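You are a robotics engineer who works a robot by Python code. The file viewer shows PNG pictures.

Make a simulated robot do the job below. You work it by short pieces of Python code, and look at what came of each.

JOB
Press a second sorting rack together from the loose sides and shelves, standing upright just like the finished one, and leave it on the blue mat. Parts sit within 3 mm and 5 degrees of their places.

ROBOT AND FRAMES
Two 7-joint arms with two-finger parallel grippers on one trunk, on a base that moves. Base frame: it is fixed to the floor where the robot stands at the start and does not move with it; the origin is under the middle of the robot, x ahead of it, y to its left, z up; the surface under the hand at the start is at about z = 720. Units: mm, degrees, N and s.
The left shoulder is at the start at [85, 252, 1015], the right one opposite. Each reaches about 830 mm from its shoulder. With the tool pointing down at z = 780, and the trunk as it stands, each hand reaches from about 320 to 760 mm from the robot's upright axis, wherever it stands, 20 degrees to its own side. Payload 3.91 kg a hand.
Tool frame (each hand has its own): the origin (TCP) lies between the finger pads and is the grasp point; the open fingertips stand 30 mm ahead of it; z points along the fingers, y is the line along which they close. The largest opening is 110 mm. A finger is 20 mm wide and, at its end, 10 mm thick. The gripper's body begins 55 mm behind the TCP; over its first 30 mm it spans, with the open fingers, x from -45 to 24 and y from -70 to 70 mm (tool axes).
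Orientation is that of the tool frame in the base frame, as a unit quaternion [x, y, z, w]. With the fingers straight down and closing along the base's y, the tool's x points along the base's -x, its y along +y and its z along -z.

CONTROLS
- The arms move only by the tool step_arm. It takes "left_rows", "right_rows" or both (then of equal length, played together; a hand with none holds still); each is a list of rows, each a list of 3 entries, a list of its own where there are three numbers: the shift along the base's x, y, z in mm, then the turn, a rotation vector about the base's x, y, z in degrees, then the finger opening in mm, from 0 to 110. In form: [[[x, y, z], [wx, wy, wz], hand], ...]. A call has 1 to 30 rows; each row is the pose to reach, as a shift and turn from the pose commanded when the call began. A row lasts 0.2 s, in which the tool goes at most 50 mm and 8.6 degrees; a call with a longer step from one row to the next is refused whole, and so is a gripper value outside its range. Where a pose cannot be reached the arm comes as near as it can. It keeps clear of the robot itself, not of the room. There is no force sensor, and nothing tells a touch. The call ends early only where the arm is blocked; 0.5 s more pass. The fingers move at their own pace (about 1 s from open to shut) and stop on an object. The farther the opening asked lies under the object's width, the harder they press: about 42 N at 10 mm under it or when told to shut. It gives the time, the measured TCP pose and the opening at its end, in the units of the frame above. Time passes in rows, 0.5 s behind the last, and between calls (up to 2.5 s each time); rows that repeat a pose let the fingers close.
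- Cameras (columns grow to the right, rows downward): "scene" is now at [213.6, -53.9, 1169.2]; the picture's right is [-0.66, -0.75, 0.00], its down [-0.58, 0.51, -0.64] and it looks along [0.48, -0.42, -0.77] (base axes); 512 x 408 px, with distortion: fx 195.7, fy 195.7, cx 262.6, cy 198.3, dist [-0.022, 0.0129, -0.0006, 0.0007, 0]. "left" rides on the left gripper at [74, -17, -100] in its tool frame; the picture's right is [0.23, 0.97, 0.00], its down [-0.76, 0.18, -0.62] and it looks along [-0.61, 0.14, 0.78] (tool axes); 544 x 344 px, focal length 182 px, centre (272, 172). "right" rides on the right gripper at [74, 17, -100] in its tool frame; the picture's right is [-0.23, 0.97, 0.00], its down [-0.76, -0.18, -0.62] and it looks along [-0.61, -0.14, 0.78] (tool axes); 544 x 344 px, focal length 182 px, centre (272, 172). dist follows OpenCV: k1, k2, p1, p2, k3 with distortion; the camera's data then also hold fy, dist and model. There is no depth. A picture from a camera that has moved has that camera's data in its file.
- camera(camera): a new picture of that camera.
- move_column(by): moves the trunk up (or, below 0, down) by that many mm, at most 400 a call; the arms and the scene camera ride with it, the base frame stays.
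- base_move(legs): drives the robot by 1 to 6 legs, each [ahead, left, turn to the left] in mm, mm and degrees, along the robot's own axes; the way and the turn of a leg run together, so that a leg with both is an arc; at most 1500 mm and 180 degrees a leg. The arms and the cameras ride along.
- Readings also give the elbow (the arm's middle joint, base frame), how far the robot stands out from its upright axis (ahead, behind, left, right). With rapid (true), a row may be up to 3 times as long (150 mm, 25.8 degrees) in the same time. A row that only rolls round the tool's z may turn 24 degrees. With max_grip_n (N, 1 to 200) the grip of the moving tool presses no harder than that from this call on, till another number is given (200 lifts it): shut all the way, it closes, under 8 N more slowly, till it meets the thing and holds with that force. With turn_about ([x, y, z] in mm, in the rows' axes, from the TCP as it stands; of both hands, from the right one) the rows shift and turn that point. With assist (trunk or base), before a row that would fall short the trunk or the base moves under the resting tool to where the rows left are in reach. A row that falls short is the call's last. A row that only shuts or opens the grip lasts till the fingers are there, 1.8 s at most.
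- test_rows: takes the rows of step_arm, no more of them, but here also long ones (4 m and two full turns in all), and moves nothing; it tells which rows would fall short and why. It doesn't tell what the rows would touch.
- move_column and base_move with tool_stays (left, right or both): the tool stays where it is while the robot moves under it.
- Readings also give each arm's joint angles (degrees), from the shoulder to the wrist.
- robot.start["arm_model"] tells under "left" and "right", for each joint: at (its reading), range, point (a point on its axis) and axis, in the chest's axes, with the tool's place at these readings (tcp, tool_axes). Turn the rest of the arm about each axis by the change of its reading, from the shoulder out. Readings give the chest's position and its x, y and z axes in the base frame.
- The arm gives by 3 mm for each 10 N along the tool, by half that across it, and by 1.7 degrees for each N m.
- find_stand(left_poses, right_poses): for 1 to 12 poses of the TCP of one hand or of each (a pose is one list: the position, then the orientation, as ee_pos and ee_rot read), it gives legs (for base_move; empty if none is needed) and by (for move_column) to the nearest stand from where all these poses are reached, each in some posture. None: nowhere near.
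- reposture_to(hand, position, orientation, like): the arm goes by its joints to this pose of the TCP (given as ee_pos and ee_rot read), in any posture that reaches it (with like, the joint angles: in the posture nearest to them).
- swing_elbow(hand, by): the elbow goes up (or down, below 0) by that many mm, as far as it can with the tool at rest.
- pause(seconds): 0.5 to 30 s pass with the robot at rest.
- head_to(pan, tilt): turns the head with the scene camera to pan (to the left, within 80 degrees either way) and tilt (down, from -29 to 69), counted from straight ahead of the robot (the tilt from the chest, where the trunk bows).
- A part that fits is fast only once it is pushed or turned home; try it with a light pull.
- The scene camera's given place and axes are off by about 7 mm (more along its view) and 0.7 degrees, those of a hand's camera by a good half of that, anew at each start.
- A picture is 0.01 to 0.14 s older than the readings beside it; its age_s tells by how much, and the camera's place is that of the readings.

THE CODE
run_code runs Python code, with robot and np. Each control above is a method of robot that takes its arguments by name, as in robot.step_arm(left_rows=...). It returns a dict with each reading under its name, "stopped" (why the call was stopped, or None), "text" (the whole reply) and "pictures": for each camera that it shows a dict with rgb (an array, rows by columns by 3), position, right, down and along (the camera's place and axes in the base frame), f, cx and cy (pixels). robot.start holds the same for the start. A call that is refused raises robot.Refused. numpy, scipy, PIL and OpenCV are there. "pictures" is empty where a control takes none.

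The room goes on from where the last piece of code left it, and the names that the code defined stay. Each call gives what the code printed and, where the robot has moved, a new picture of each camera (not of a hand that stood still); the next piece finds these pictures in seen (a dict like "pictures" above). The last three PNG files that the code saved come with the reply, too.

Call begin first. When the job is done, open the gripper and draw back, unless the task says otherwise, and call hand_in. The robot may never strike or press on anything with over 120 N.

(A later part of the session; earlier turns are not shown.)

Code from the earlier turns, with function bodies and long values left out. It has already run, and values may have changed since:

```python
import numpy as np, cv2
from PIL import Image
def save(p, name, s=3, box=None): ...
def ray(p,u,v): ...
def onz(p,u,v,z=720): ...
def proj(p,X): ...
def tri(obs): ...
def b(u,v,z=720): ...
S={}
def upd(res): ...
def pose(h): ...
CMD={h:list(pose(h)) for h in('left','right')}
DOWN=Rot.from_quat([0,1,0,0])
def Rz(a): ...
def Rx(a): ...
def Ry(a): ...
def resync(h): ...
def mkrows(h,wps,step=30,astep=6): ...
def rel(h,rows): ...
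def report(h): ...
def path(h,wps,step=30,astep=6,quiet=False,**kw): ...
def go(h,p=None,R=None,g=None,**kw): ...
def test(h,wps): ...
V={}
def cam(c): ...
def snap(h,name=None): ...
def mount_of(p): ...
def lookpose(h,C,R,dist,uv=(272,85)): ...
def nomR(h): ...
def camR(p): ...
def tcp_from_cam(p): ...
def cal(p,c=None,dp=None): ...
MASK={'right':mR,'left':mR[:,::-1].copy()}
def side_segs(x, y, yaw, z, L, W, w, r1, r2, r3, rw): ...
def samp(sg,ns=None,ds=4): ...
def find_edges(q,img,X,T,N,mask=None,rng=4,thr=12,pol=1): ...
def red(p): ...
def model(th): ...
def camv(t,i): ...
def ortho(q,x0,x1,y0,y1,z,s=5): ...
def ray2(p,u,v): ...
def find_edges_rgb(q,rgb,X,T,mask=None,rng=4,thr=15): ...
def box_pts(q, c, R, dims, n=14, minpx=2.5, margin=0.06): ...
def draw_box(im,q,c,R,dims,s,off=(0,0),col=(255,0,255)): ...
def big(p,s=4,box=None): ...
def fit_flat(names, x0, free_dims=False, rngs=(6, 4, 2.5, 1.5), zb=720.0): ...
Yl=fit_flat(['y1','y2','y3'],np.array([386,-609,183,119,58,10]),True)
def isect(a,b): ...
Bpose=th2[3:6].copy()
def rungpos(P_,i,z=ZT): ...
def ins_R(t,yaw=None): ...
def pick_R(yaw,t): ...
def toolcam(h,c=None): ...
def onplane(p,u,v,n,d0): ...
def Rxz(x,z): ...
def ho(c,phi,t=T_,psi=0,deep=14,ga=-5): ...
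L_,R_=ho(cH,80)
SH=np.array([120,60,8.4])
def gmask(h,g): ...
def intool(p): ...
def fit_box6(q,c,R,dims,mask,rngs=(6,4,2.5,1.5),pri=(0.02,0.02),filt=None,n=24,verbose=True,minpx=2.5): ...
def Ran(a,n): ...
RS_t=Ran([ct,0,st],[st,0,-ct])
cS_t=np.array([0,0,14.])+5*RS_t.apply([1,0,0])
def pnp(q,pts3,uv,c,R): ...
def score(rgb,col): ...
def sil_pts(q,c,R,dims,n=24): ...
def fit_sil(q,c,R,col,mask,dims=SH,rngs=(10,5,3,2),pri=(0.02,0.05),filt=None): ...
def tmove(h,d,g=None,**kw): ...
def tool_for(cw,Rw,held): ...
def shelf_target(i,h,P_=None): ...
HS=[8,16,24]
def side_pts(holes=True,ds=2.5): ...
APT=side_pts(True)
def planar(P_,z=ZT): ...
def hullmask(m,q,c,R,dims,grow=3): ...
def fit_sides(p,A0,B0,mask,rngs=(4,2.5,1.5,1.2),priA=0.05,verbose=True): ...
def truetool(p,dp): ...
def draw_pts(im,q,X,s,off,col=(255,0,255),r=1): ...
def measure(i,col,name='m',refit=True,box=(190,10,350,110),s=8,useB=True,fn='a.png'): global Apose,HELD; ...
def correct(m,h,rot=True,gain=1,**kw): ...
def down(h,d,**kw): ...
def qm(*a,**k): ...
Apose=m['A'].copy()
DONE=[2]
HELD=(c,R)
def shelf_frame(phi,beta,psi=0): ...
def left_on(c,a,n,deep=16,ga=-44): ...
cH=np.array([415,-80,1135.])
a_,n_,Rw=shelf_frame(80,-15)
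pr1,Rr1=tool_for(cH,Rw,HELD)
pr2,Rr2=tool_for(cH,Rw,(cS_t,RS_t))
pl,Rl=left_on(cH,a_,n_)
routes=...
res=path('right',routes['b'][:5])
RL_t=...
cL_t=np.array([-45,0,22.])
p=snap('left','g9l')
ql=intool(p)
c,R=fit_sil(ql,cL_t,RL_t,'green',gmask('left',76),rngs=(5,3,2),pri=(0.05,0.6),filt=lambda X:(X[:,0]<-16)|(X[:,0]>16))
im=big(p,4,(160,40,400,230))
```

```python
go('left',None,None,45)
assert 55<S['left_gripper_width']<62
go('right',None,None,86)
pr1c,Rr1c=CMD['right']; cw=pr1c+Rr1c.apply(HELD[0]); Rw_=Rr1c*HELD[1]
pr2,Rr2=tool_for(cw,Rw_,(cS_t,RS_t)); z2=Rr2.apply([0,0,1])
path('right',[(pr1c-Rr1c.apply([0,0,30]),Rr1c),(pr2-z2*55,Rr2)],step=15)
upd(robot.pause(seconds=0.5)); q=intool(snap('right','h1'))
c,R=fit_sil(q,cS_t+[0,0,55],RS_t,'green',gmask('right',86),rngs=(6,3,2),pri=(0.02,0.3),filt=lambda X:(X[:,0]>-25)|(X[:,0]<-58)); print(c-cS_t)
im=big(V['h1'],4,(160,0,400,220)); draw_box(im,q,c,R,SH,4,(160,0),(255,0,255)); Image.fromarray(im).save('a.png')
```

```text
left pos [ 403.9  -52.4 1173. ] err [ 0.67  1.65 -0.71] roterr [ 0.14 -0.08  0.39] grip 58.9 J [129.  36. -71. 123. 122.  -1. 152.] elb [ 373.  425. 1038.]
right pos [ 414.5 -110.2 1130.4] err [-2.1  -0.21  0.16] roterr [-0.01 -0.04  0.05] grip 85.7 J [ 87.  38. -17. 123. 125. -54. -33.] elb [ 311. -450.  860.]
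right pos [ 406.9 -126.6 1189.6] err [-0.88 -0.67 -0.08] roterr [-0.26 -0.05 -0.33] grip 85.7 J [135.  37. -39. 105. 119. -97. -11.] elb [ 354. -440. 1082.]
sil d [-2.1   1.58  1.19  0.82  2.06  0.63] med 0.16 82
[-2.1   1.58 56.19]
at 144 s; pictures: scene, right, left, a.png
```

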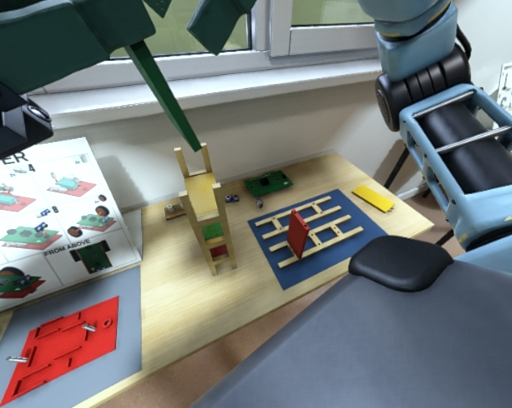

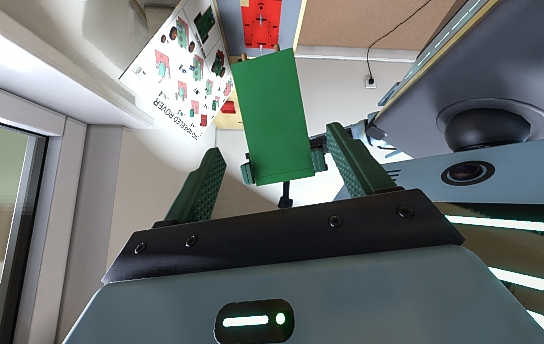

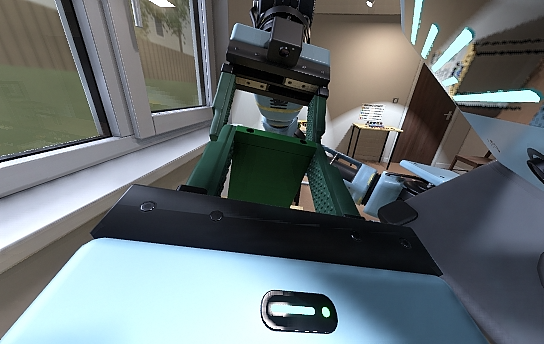

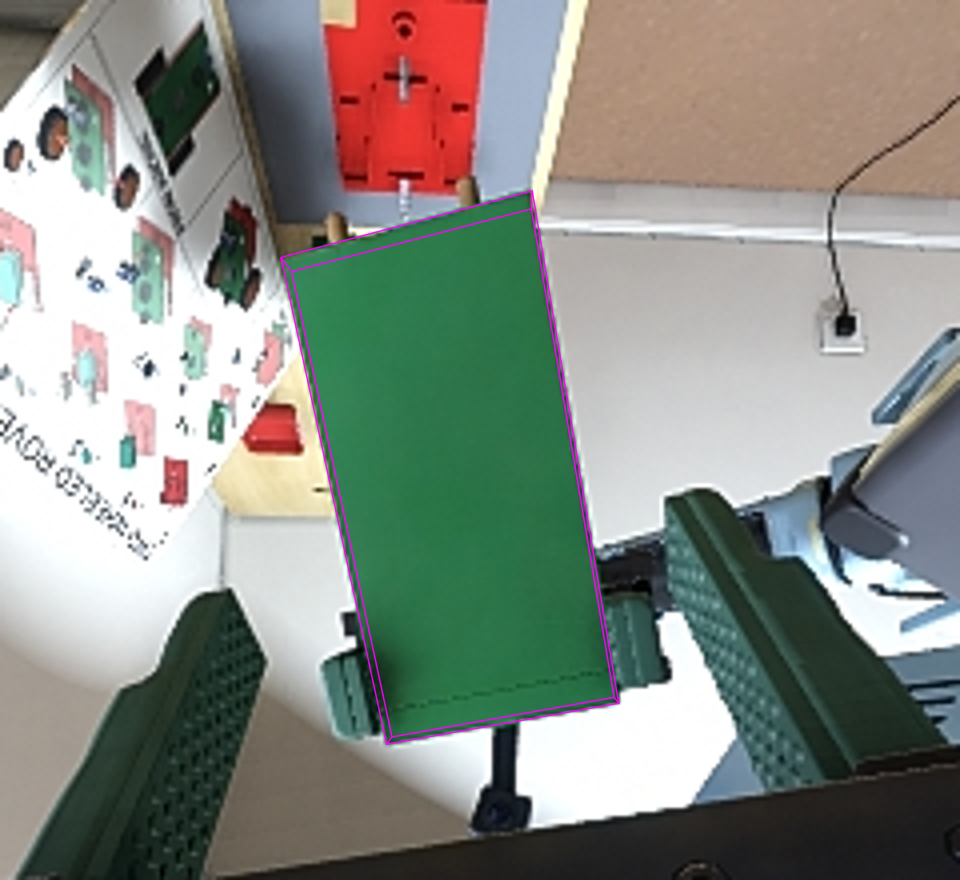

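```python
c,R=fit_box6(q,c,R,SH,gmask('right',86),rngs=(1.5,1.2),filt=lambda X:(X[:,0]>-25)|(X[:,0]<-58)); print(c-cS_t,np.degrees((R*RS_t.inv()).as_rotvec()))
Rfull=R
tmove('right',(c-cS_t)-[0,0,16],80,step=12); upd(robot.pause(seconds=0.5)); q=intool(snap('right','h2'))
flt=lambda X:(X[:,0]>-25)|(X[:,0]<-58)
c,R=fit_sil(q,cS_t+[0,0,16],Rfull,'green',gmask('right',80),rngs=(5,3,2),pri=(0.02,0.5),filt=flt); c,R=fit_box6(q,c,Rfull,SH,gmask('right',80),rngs=(1.5,1.2),pri=(0.02,0.4),filt=flt); print(c-cS_t)
tmove('right',(c-cS_t)+[0,0.7,0],76,step=8); upd(robot.pause(seconds=0.5)); q=intool(snap('right','h3'))
c,R=fit_sil(q,cS_t,Rfull,'green',gmask('right',76),rngs=(5,3,2),pri=(0.02,0.5),filt=flt); c,R=fit_box6(q,c,Rfull,SH,gmask('right',76),rngs=(1.5,1.2),pri=(0.02,0.4),filt=flt); print(c-cS_t)
if np.abs(c-cS_t).max()<3:
    go('right',None,None,45)
    if 55<S['right_gripper_width']<62:
        go('left',None,None,85); tmove('left',[0,0,-80],85)
upd(robot.pause(seconds=0.5)); q=intool(snap('right','h4'))
c,R=fit_sil(q,cS_t,Rfull,'green',gmask('right',60),rngs=(5,3,2),pri=(0.02,0.5)); c,R=fit_box6(q,c,Rfull,SH,gmask('right',60),rngs=(1.5,1.2),pri=(0.02,0.3)); print(c-cS_t,np.degrees((R*RS_t.inv()).as_rotvec()))
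HELD=(c,R)
im=big(V['h4'],4,(160,0,400,220)); draw_box(im,q,c,R,SH,4,(160,0),(255,0,255)); Image.fromarray(im).save('a.png')
```

```text
box6 d [ 0.65  0.12 -0.93 -1.   -1.36 -0.85] med 0.07 81
[-1.44  1.7  55.26] [-0.17  0.7  -0.23]
right pos [ 408.7  -98.9 1159.4] err [-0.81 -0.8  -2.56] roterr [-0.13  0.05 -0.11] grip 79.9 J [135.  36. -43. 108. 117. -92. -10.] elb [ 362. -431. 1071.]
sil d [ 0.61  0.05  0.48  1.6  -0.08  0.98] med 0.15 58
box6 d [ 0.22  0.02 -1.36 -0.16 -0.38  0.09] med 0.08 57
[ 0.83  0.08 15.12]
right pos [ 408.3  -90.3 1149.9] err [-1.96 -1.9  -0.43] roterr [-0.13  0.05 -0.11] grip 75.8 J [134.  36. -43. 110. 116. -91.  -9.] elb [ 364. -430. 1064.]
sil d [ 0.08 -1.35  2.05  1.23 -0.61  0.78] med 0.18 55
box6 d [ 0.06  0.05 -1.06 -0.03 -0.5   0.11] med 0.07 53
[ 0.14 -1.3   0.99]
right pos [ 408.6  -90.5 1149.8] err [-1.66 -2.1  -0.53] roterr [-0.09  0.07 -0.18] grip 59.0 J [134.  36. -43. 110. 116. -91.  -9.] elb [ 364. -430. 1062.]
left pos [ 403.2  -52.2 1172.5] err [-0.03  1.85 -1.21] roterr [ 0.1  -0.02  0.32] grip 85.2 J [130.  36. -72. 123. 123.  -0. 152.] elb [ 372.  424. 1039.]
left pos [ 405.    26.2 1151.1] err [ 1.77  2.97 -1.9 ] roterr [0.15 0.02 0.26] grip 85.2 J [109.  44. -50. 128. 127. -16. 144.] elb [337. 471. 950.]
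sil d [ 0.13 -0.89  2.03  0.78 -0.49  0.78] med 0.17 49
box6 d [-0.1   0.21 -0.99 -0.09 -0.34  0.01] med 0.09 46
[ 0.02 -0.68  1.04] [-0.25  0.36 -0.23]
at 150 s; pictures: scene, right, left, a.png
```

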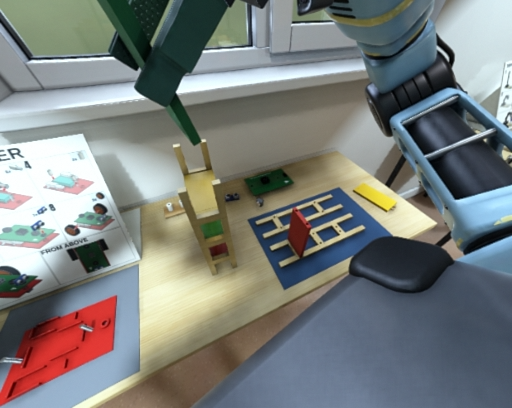

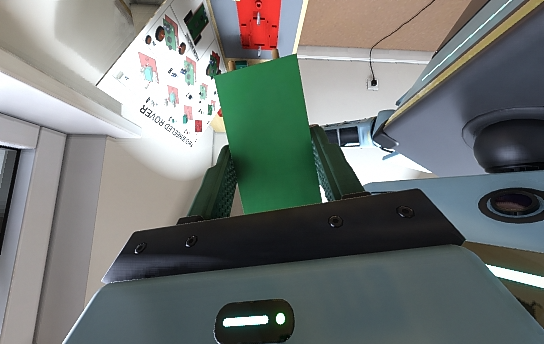

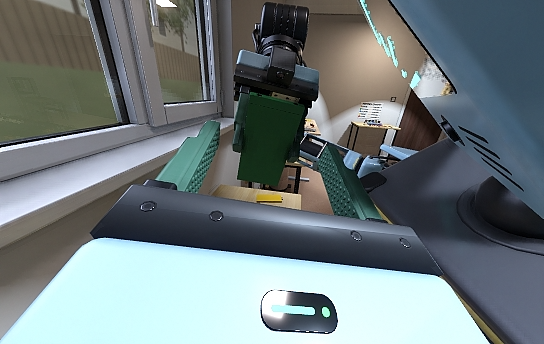

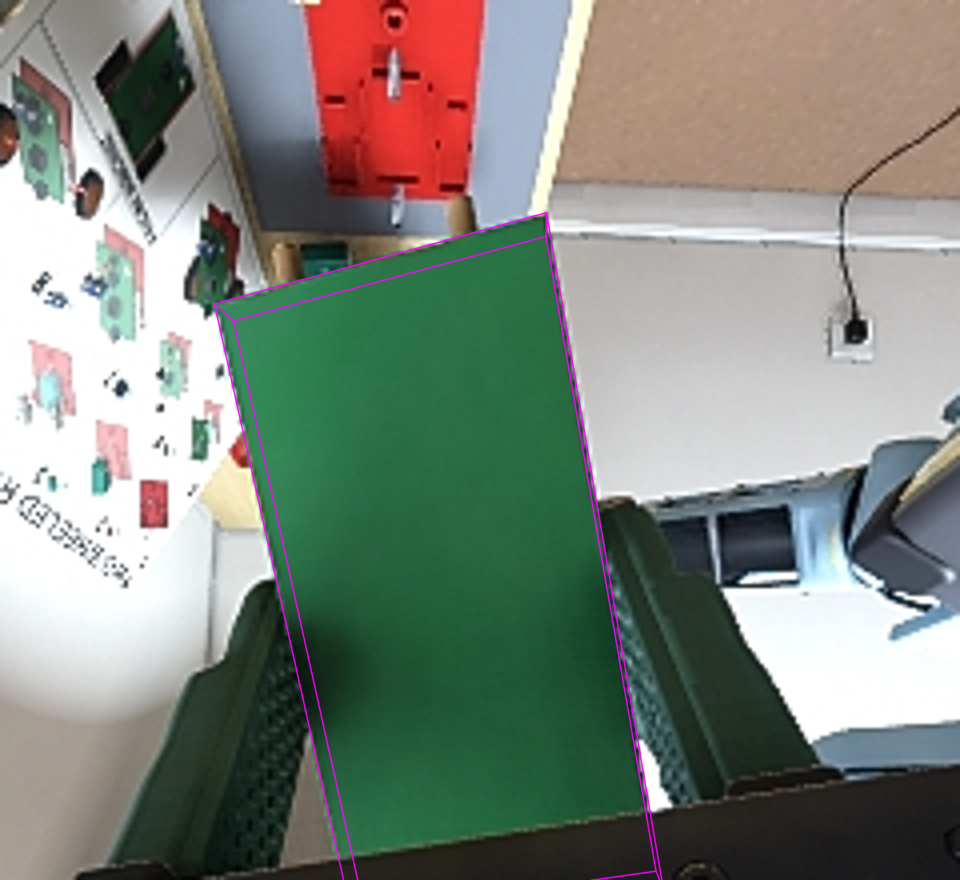

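```python
go('left',[400,150,1140],None,85,quiet=True)
p,Rt=tool_for(*shelf_target(1,40),HELD); print(p)
test('right',[([400,-250,1120],Rt),(p+[0,-15,160],Rt),(p,Rt)])
go('right',[400,-250,1120],Rt)
go('right',[385,-360,1040],Rt)
```

```text
[ 373.21 -347.28  844.91]
every row is in reach
right pos [ 397.5 -249.1 1119.4] err [-2.5  0.9 -0.6] roterr [ 0.19 -0.   -0.13] grip 59.0 J [109.  68. -25. 116. 133. -82. -18.] elb [ 227. -558.  988.]
right pos [ 385.4 -359.2 1039.1] err [ 0.4  0.8 -0.9] roterr [ 0.1  -0.13 -0.39] grip 59.0 J [ 82. 103. -29. 113. 157. -74. -64.] elb [  62. -581. 1062.]
at 155 s; pictures: scene, right, left
```

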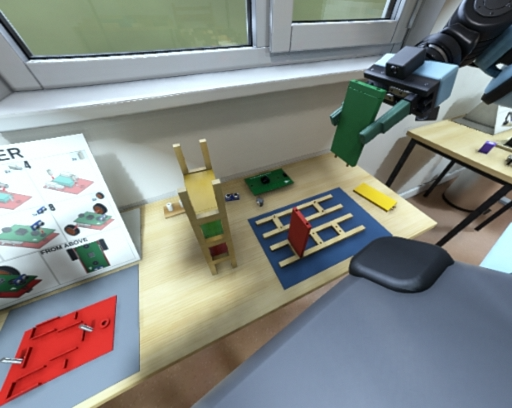

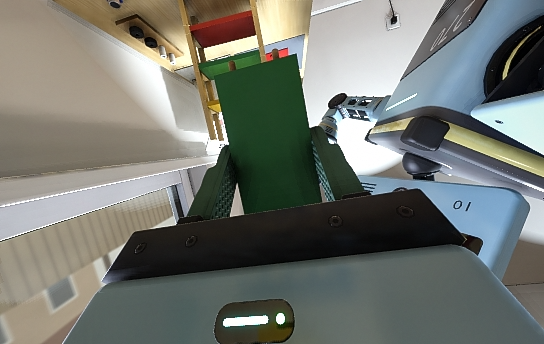

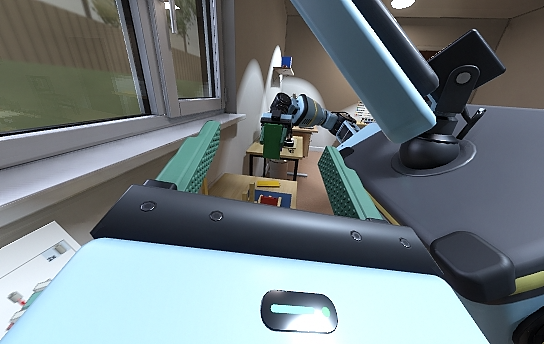

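```python
def measure(i,col,name='m',refit=True,box=(190,10,350,110),s=8,useB=True,fn='a.png',both=True):
    global HELD,Apose
    p=snap('right',name); qt=intool(p); gm=gmask('right',60)
    if refit:
        c,R=fit_box6(qt,HELD[0],HELD[1],SH,gm,rngs=(2,1.5,1.2),pri=(0.1,1.0)); HELD=(c,R)
    c,R=HELD; m=hullmask(gm,qt,c,R,SH,2)
    for sg in(-1,1): m=hullmask(m,qt,c+R.apply([64,sg*HS[i],0]),R,np.array([8,5,5.]),2)
    q0=cal(p)
    for j in DONE: m=hullmask(m,q0,*shelf_target(j,0),SH,3)
    dp,A=fit_sides(p,Apose,Bpose if useB else None,m); t,Rt=truetool(p,dp); q=cal(p,None,dp)
    cw,Rw=t+Rt.apply(c),Rt*R; ct_,Rt_=shelf_target(i,0,A); RA=Rz(A[2])
    base=RA.inv().apply(cw+Rw.apply([60,0,0])-rungpos(A,i)); tip=RA.inv().apply(cw+Rw.apply([68,0,0])-rungpos(A,i))
    rot=RA.inv().apply(np.degrees((Rw*Rt_.inv()).as_rotvec()))
    print('TIP (across,along,up)',tip,'gap',base[2].round(2),'rot',rot,'| held',c-cS_t,np.degrees((R*RS_t.inv()).as_rotvec()),'| tool-cmd',t-CMD['right'][0],'A',A)
    im=big(p,s,box); draw_box(im,q,cw,Rw,SH,s,box[:2],(0,255,255)); ca,Ra=planar(A); draw_pts(im,q,ca+Ra.apply(APT[0]),s,box[:2])
    Image.fromarray(np.vstack([big(p,s,box),im]) if both else big(p,s,box)).save(fn)
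    return dict(tip=tip-[0.1,0.3,0],gap=base[2],rot=rot,A=A,t=t,Rt=Rt,cw=cw,Rw=Rw,dp=dp)
go('right',p+[0,-5,100],Rt); go('right',p+[2,0,-15],Rt); upd(robot.pause(seconds=0.5))
m=measure(1,'green'); correct(m,5); upd(robot.pause(seconds=0.5)); m=measure(1,'green')
```

```text
right pos [ 371.4 -351.4  943.3] err [-1.81  0.88 -1.61] roterr [ 0.22 -0.05 -0.06] grip 59.0 J [ 82. 108. -48. 121. 158. -63. -80.] elb [  45. -576. 1074.]
right pos [ 373.3 -347.6  827.2] err [-1.91 -0.32 -2.71] roterr [ 0.12  0.07 -0.09] grip 59.0 J [ 77. 102. -62. 121. 154. -52. -94.] elb [  71. -582. 1045.]
box6 d [ 0.01 -0.06 -0.18  0.05  0.07  0.11] med 0.07 47
sides dp [ 0.91  0.51 -0.29 -0.05  0.05 -0.18] dA [ 0.33 -0.1   0.15] med 0.06 [122, 241]
TIP (across,along,up) [-0.11  0.31 16.24] gap 24.24 rot [ 0.01  0.02 -0.44] | held [ 0.04 -0.73  0.86] [-0.21  0.43 -0.12] | tool-cmd [-1.8   0.37 -0.86] A [ 375.02 -343.15   -9.66]
right pos [ 373.9 -348.3  818.3] err [-1.58 -0.97 -0.37] roterr [ 0.09 -0.04  0.04] grip 59.0 J [ 77. 101. -63. 120. 154. -52. -96.] elb [  73. -583. 1037.]
box6 d [-0.02 -0.03 -0.05 -0.01  0.03  0.03] med 0.07 44
sides dp [ 0.32 -0.89 -0.68 -0.05 -0.01 -0.2 ] dA [ 0.28 -0.22  0.22] med 0.07 [111, 259]
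TIP (across,along,up) [0.66 0.13 6.52] gap 14.52 rot [-0.04  0.03 -0.04] | held [ 0.02 -0.76  0.8 ] [-0.22  0.46 -0.09] | tool-cmd [-1.32  0.07  0.62] A [ 374.97 -343.27   -9.59]
at 159 s; pictures: scene, right, a.png
```

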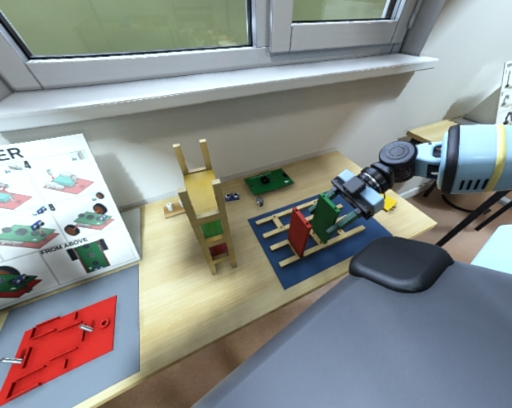

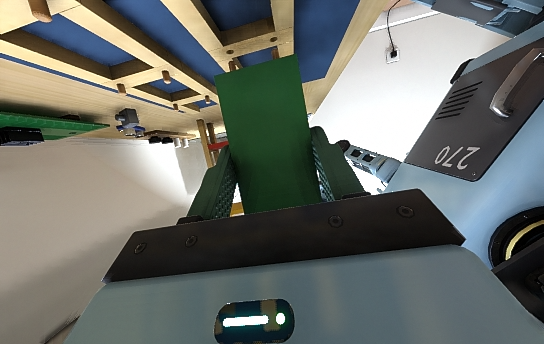

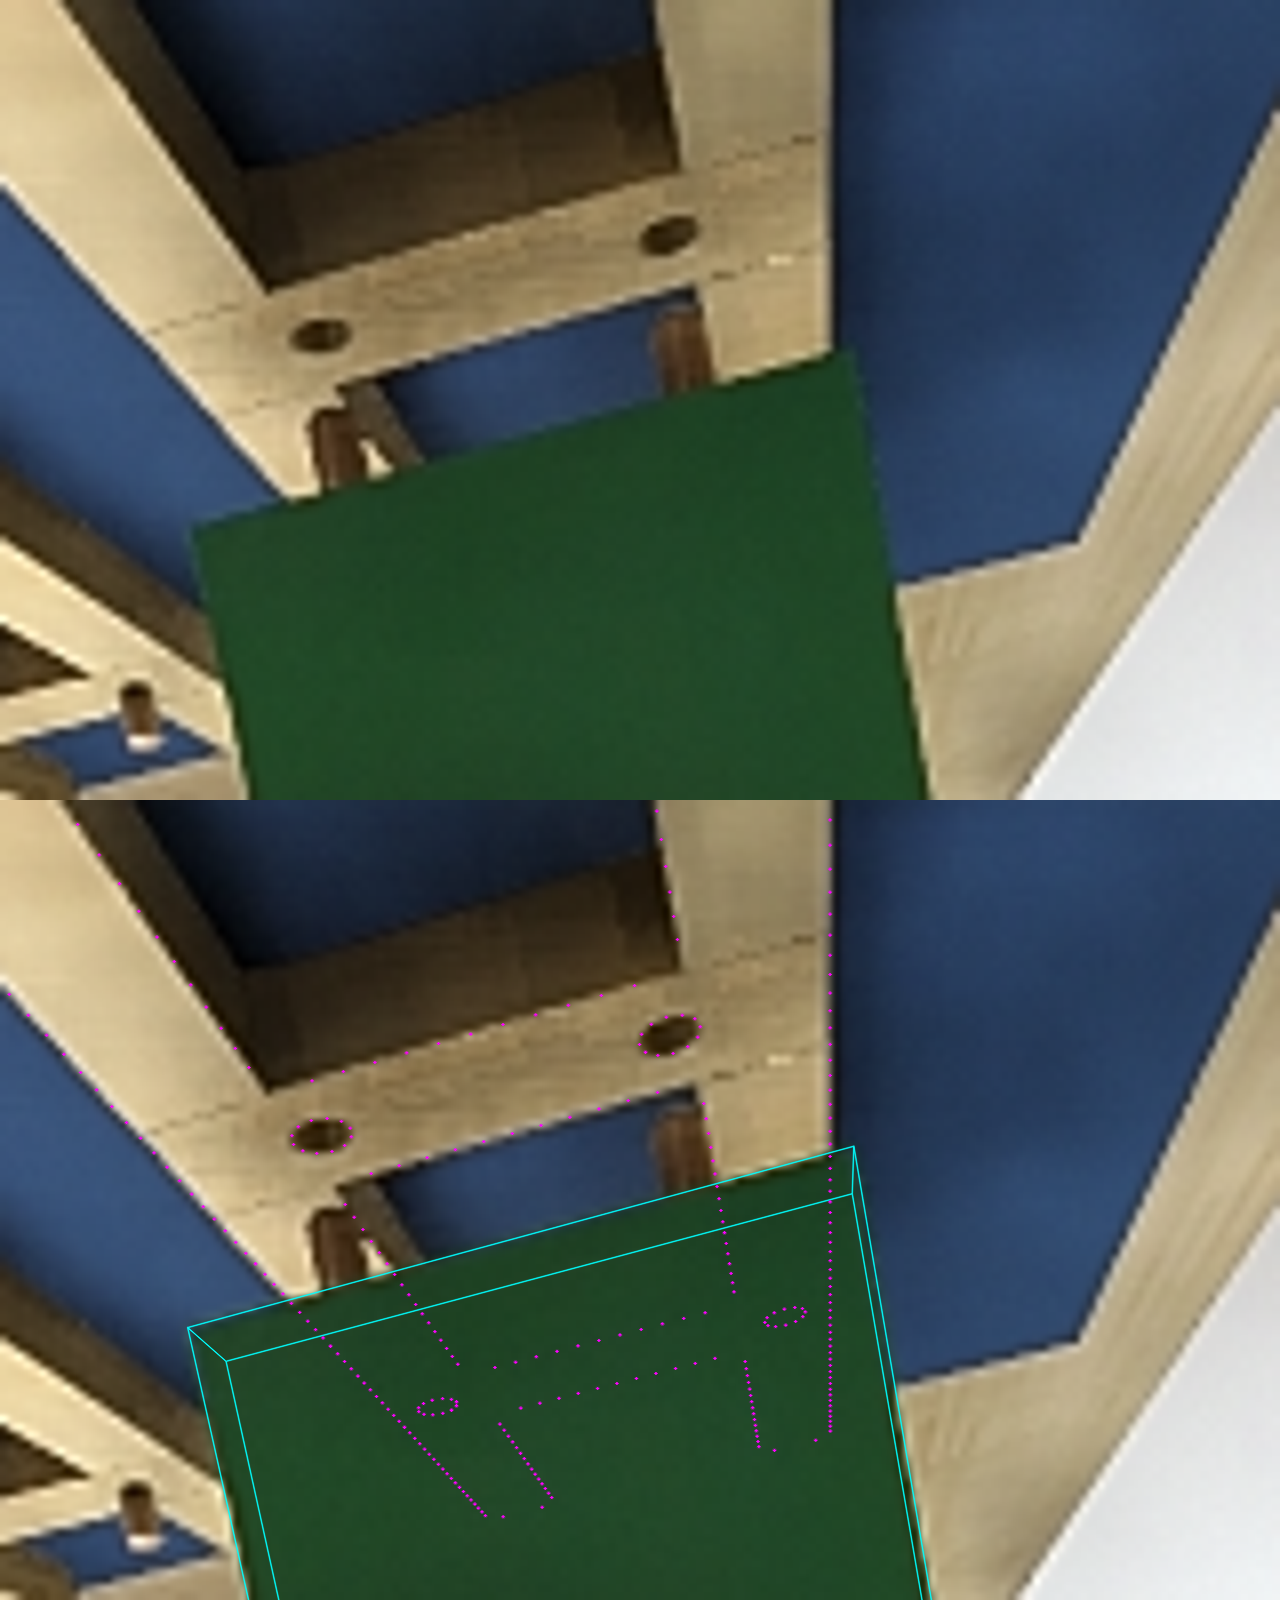

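```python
correct(m,3,rot=False,quiet=True); m=qm(1,'green')
correct(m,1,rot=False,gain=0.8,quiet=True); m=qm(1,'green')
if np.hypot(*m['tip'][:2])<0.8:
    correct(m,-2.5,rot=False,gain=0.6,quiet=True); upd(robot.pause(seconds=0.5)); m=qm(1,'green',both=False)
```

```text
TIP (across,along,up) [0.82 0.13 3.39] gap 11.39 rot [-0.07  0.   -0.08] | held [-0.01 -0.74  0.87] [-0.21  0.5  -0.1 ] | tool-cmd [-0.65 -0.18  1.03] A [ 374.99 -343.21   -9.58]
TIP (across,along,up) [0.35 0.87 0.96] gap 8.96 rot [ 0.05  0.03 -0.09] | held [ 0.01 -0.74  0.98] [-0.26  0.4  -0.1 ] | tool-cmd [-0.52 -0.12  1.05] A [ 374.92 -343.49   -9.51]
TIP (across,along,up) [ 0.23  1.06 -0.79] gap 7.21 rot [ 0.45 -0.03 -0.03] | held [ 0.03 -0.75  0.98] [-0.21  0.32 -0.09] | tool-cmd [-0.58 -0.32  2.7 ] A [ 374.92 -343.71   -9.64]
at 161 s; pictures: scene, right, a.png
```

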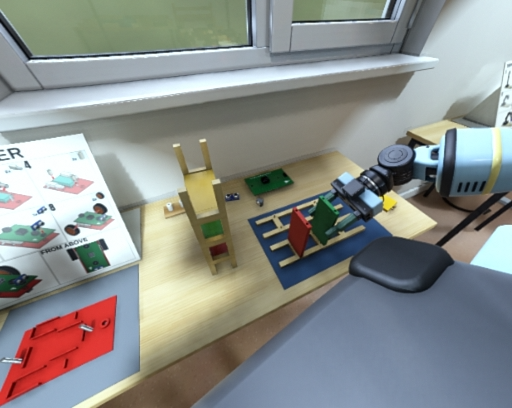

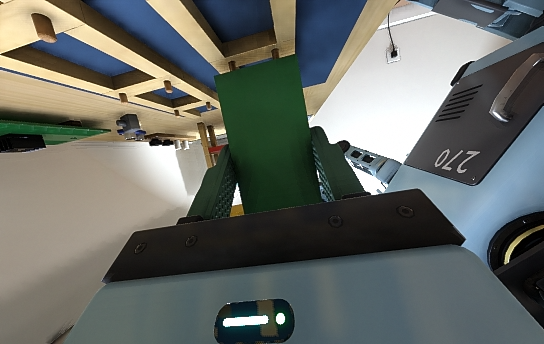

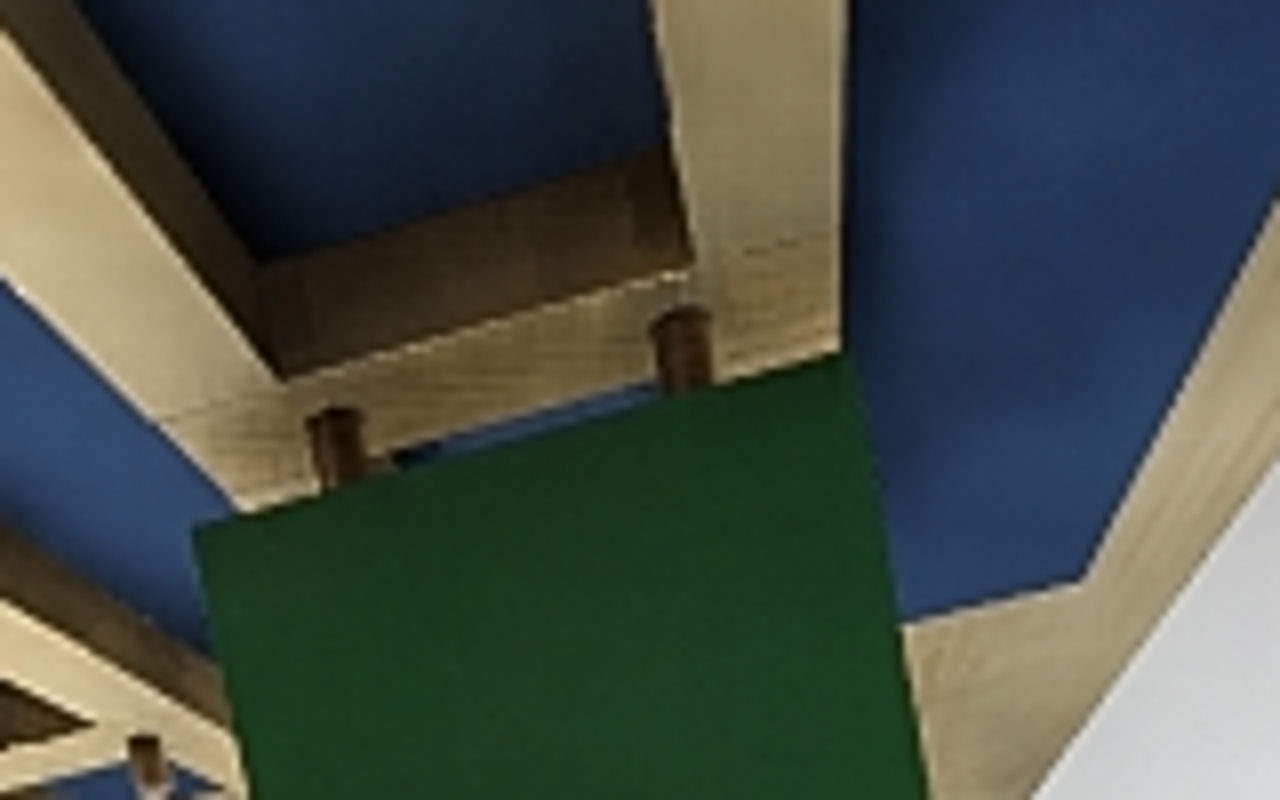

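```python
for k in range(2):
    down('right',2.5); m=qm(1,'green',both=False)
```

```text
TIP (across,along,up) [-0.1   1.23 -2.32] gap 5.68 rot [ 0.57 -0.38 -0.06] | held [ 0.29 -0.74  1.06] [-0.2   0.25 -0.08] | tool-cmd [-1.4  -0.22  3.91] A [ 374.89 -343.82   -9.7 ]
TIP (across,along,up) [-0.23  1.27 -2.74] gap 5.26 rot [ 0.61 -0.48 -0.05] | held [ 0.07 -0.74  0.9 ] [-0.23  0.22 -0.12] | tool-cmd [-1.7  -0.22  5.72] A [ 374.85 -343.88   -9.65]
at 163 s; pictures: scene, a.png
```

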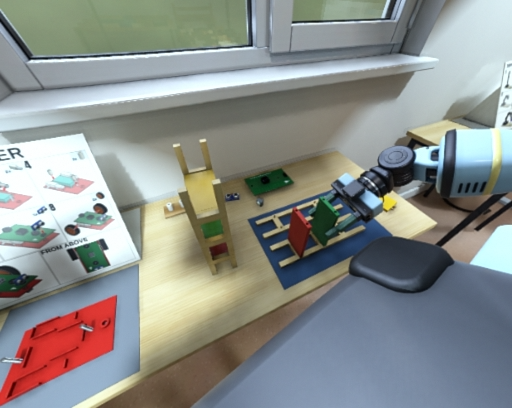

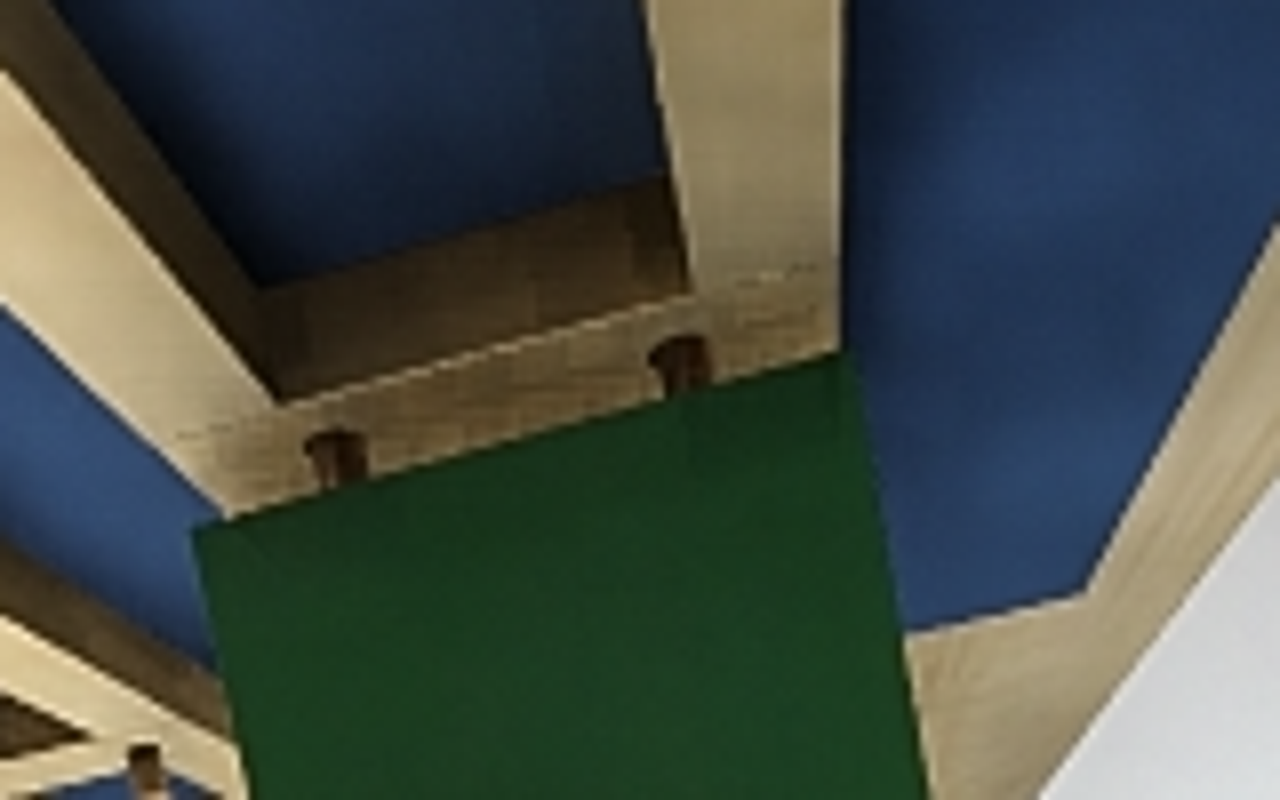

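```python
for k in range(4):
    down('right',2); m=qm(1,'green',both=False)
    if m['gap']<0.5 or (m['t']-CMD['right'][0])[2]>10: break
```

```text
TIP (across,along,up) [-0.28  1.41 -3.55] gap 4.45 rot [ 0.5  -0.44  0.05] | held [ 0.08 -0.73  0.98] [-0.25  0.23 -0.12] | tool-cmd [-1.6  -0.11  6.99] A [ 374.89 -343.99   -9.71]
TIP (across,along,up) [-0.19  1.48 -6.7 ] gap 1.3 rot [ 0.59 -0.24  0.13] | held [ 0.13 -0.74  0.86] [-0.29  0.26 -0.15] | tool-cmd [-1.35 -0.37  5.8 ] A [ 374.76 -344.25   -9.74]
TIP (across,along,up) [-0.18  1.56 -8.03] gap -0.03 rot [ 0.45 -0.36  0.12] | held [ 0.06 -0.74  0.84] [-0.3   0.32 -0.13] | tool-cmd [-1.51 -0.27  6.4 ] A [ 374.72 -344.42   -9.76]
at 164 s; pictures: scene, right, a.png
```

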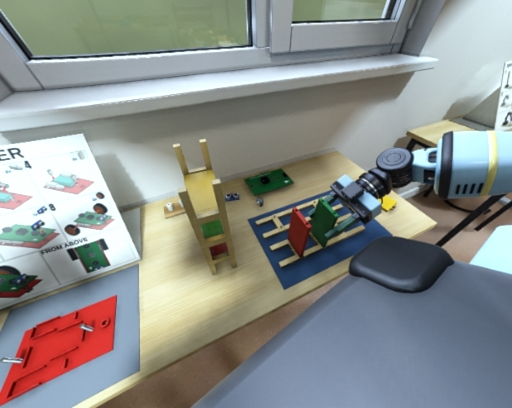

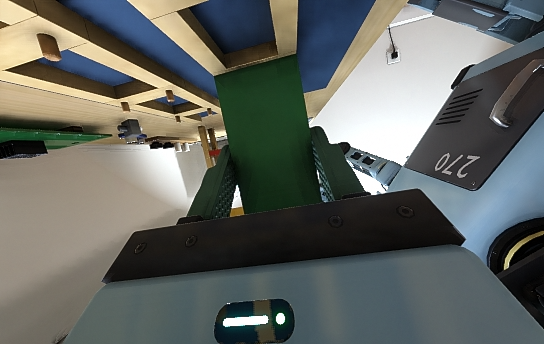

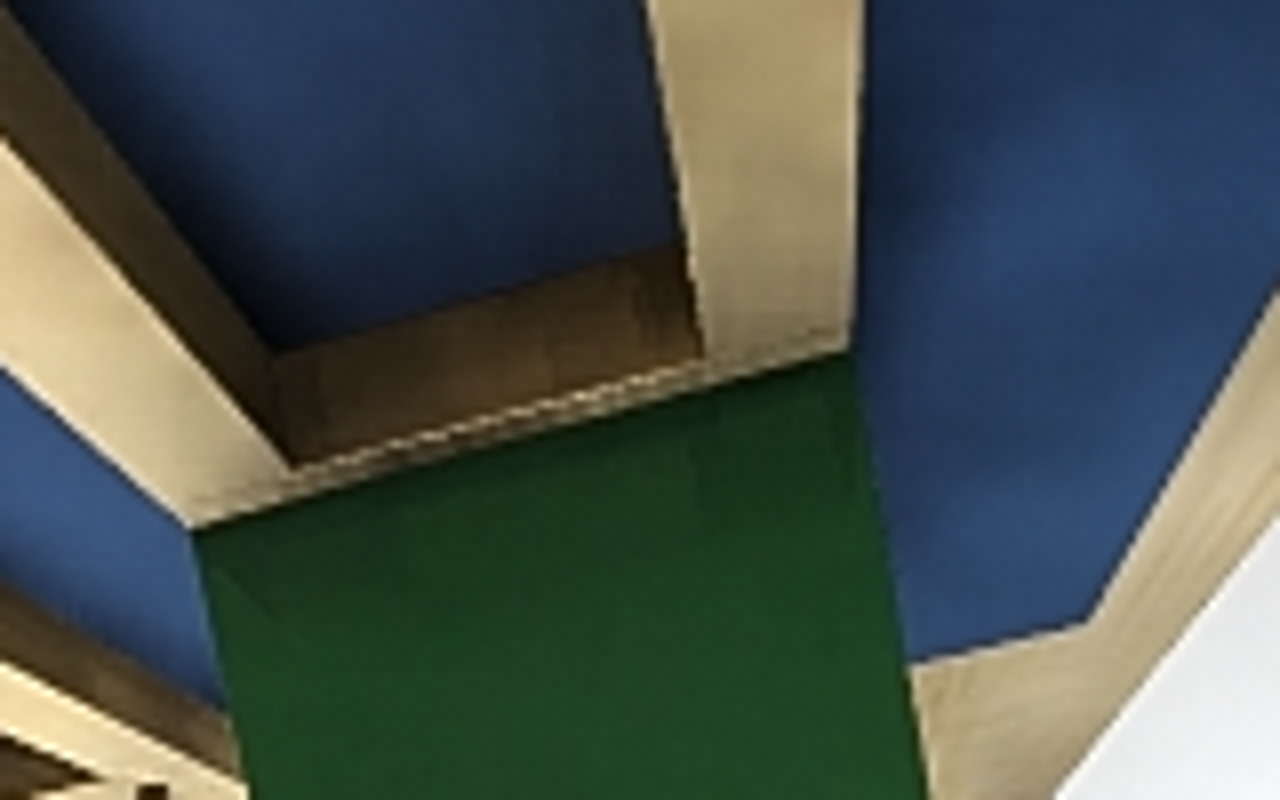

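```python
def finish_shelf(i,col):
    down('right',2); m=qm(i,col,both=False); a_=big(V['m'],5,(130,0,380,110))
    pz=m['t'][2]-0.7
    go('right',np.r_[CMD['right'][0][:2],pz+6],None,step=3,quiet=True); upd(robot.pause(seconds=0.5)); p=snap('right','pull')
    b_=big(p,5,(130,0,380,110))
    go('right',np.r_[CMD['right'][0][:2],pz-1.5],None,step=2,quiet=True); m=qm(i,col,both=False)
    Image.fromarray(np.vstack([a_,b_])).save('a.png'); return m
m=finish_shelf(1,'green')
```

```text
TIP (across,along,up) [-0.18  0.37 -8.09] gap -0.09 rot [ 0.49 -0.22  0.14] | held [ 0.04 -0.74  0.86] [-0.28  0.36 -0.14] | tool-cmd [-1.29 -0.38  8.33] A [ 374.96 -343.23   -9.8 ]
TIP (across,along,up) [-0.1   0.54 -8.18] gap -0.18 rot [ 0.05 -0.21  0.06] | held [ 0.03 -0.75  1.03] [-0.19  0.36 -0.14] | tool-cmd [-2.38  0.01  2.3 ] A [ 373.66 -343.45   -9.72]
at 167 s; pictures: scene, a.png
```

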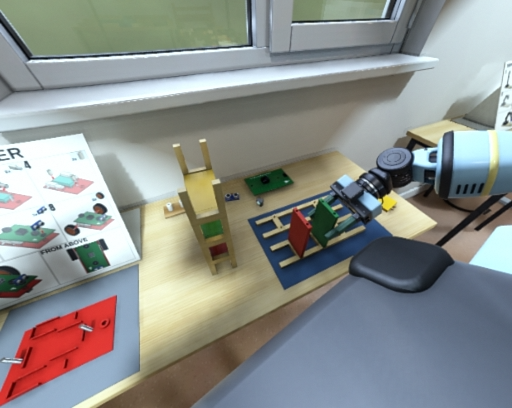

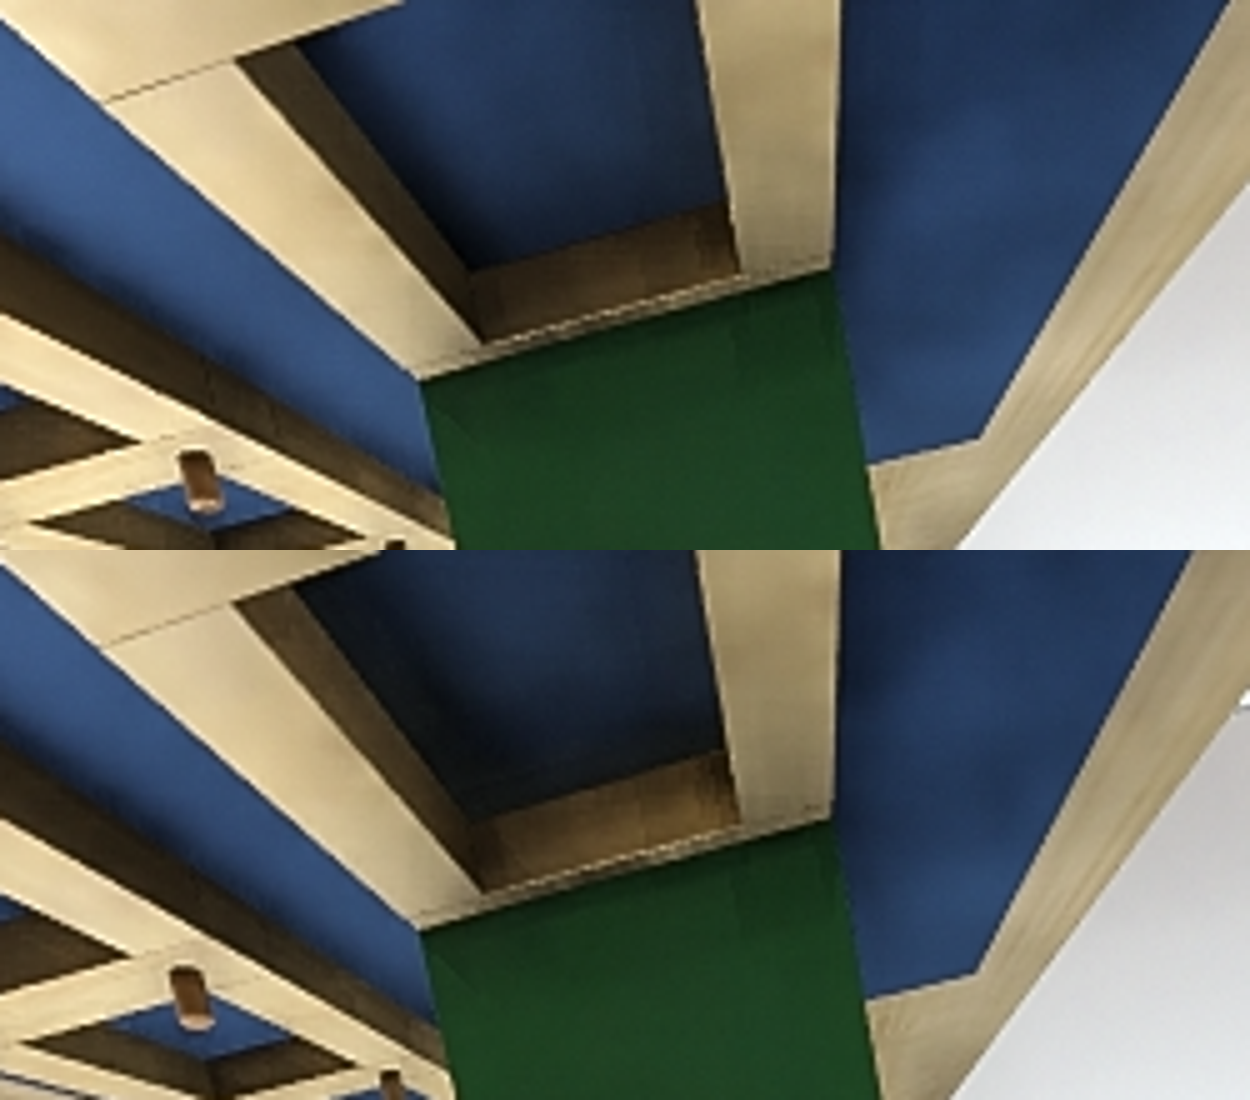

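```python
Apose=m['A'].copy(); DONE=[1,2]
go('right',CMD['right'][0]+[0,0,1],None,80,quiet=True)
tmove('right',[0,0,-60],80,step=15)
RY=pick_R(Yl[2],0); pY=np.array([Yl[0],Yl[1],751.5])
test('right',[([400,-500,880],Rz(60)*DOWN),(pY+[0,0,60],RY),(pY,RY)])
path('right',[([400,-500,880],Rz(60)*DOWN,84),(pY+[0,0,50],RY,84)])
upd(robot.pause(seconds=0.5)); snap('right','y4'); MASK['right']=gmask('right',84); Y2=fit_flat(['y4'],np.r_[Yl[:3],SH]); print(tcp_from_cam(V['y4'])[0]-CMD['right'][0])
```

```text
right pos [ 363.7 -398.4  836.8] err [-1.92 -0.9   1.89] roterr [ 0.13 -0.   -0.03] grip 80.1 J [  78.  106.  -64.  114.  158.  -61. -102.] elb [  57. -578. 1059.]
every row is in reach
right pos [ 386.5 -613.3  800.1] err [-0.67 -2.91 -1.4 ] roterr [ 0.45  0.13 -0.02] grip 83.8 J [ 48. 107. -31.  97. 105. -70.  -5.] elb [  96. -576. 1091.]
fit [ 387.27 -610.58  183.42  120.     60.      8.4   719.36] med 0.11 [47]
[-0.91 -0.1  -0.29]
at 174 s; pictures: scene, right
```

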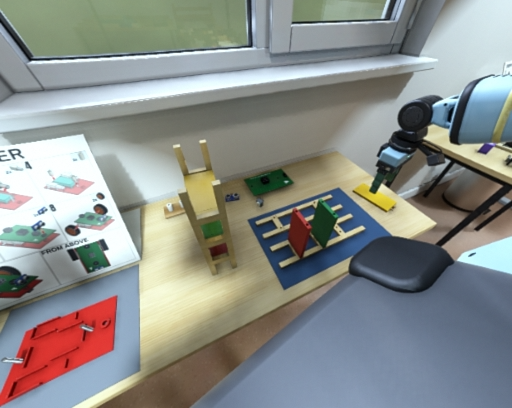

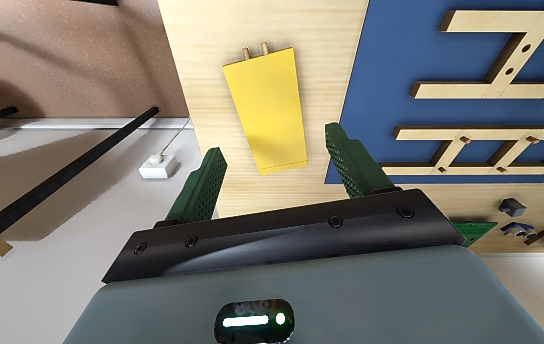

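```python
go('right',pY+[1,0,14],RY,80,step=12); upd(robot.pause(seconds=0.5)); snap('right','y5'); MASK['right']=gmask('right',80)
Y2=fit_flat(['y5'],np.r_[Yl[:3],SH]); t_=tcp_from_cam(V['y5'])[0]; pY2=np.array([Y2[0],Y2[1],751.8]); print(t_)
assert np.linalg.norm(pY2-pY)<4
go('right',CMD['right'][0]+(pY2-t_),RY,76,step=5); upd(robot.pause(seconds=0.5)); snap('right','y6'); t5,R5=tcp_from_cam(V['y6']); print(t5)
go('right',None,None,45)
go('right',CMD['right'][0]+[0,0,70],None,step=15)
upd(robot.pause(seconds=0.5)); q=intool(snap('right','y7'))
cg=R5.inv().apply(np.array([Y2[0],Y2[1],724.2])-t5); Rg=R5.inv()*Rz(Y2[2])
c,R=fit_box6(q,cg,Rg,SH,gmask('right',60),rngs=(3,2,1.5),pri=(0.02,0.3)); HELD=(c,R); print(c,R.as_matrix().T)
im=big(V['y7'],4,(160,0,400,220)); draw_box(im,q,c,R,SH,4,(160,0),(255,0,255)); Image.fromarray(im).save('a.png')
cH=np.array([415,-80,1135.]); a_,n_,Rw=shelf_frame(80,-10)
pr1,Rr1=tool_for(cH,Rw,HELD); pr2,Rr2=tool_for(cH,Rw,(cS_t,RS_t)); pl,Rl=left_on(cH,a_,n_,22,-45)
routeY=[([410,-500,920],Rz(70)*DOWN),([400,-430,960],ins_R(45)),([400,-310,1110],R_[1]),(pr1+[0,-60,10],Rr1),(pr1,Rr1)]
test('right',routeY+[(pr2,Rr2)]); test('left',[(pl+n_*60,Rl),(pl,Rl)])
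```

```text
right pos [ 386.  -611.2  765.4] err [-2.17 -0.81 -0.1 ] roterr [ 0.23  0.12 -0.02] grip 80.2 J [ 46. 103. -32.  96. 102. -68.  -4.] elb [ 102. -582. 1066.]
fit [ 387.58 -610.77  183.23  120.     60.      8.4   719.93] med 0.09 [48]
[ 386.88 -610.75  766.21]
right pos [ 387.3 -612.4  750.5] err [-1.58 -1.98 -0.59] roterr [ 0.34  0.12 -0.24] grip 76.1 J [ 45. 101. -32.  96. 100. -67.  -4.] elb [ 105. -581. 1056.]
[ 388.06 -611.32  751.76]
right pos [ 387.2 -612.2  750.8] err [-1.68 -1.78 -0.29] roterr [ 0.34  0.12 -0.13] grip 58.9 J [ 45. 102. -32.  96. 100. -67.  -4.] elb [ 105. -581. 1056.]
right pos [ 388.9 -613.2  822.6] err [ 0.02 -2.78  1.51] roterr [ 0.34  0.12 -0.13] grip 58.9 J [ 48. 107. -29.  96. 106. -74.  -6.] elb [  94. -573. 1092.]
box6 d [ 0.67 -1.24 -0.13 -0.    0.14  0.16] med 0.11 39
[ 1.08 -0.75 27.43] [[ 1.    0.01 -0.  ]
 [ 0.01 -1.   -0.  ]
 [-0.    0.   -1.  ]]
every row is in reach
every row is in reach
at 180 s; pictures: scene, right, a.png
```

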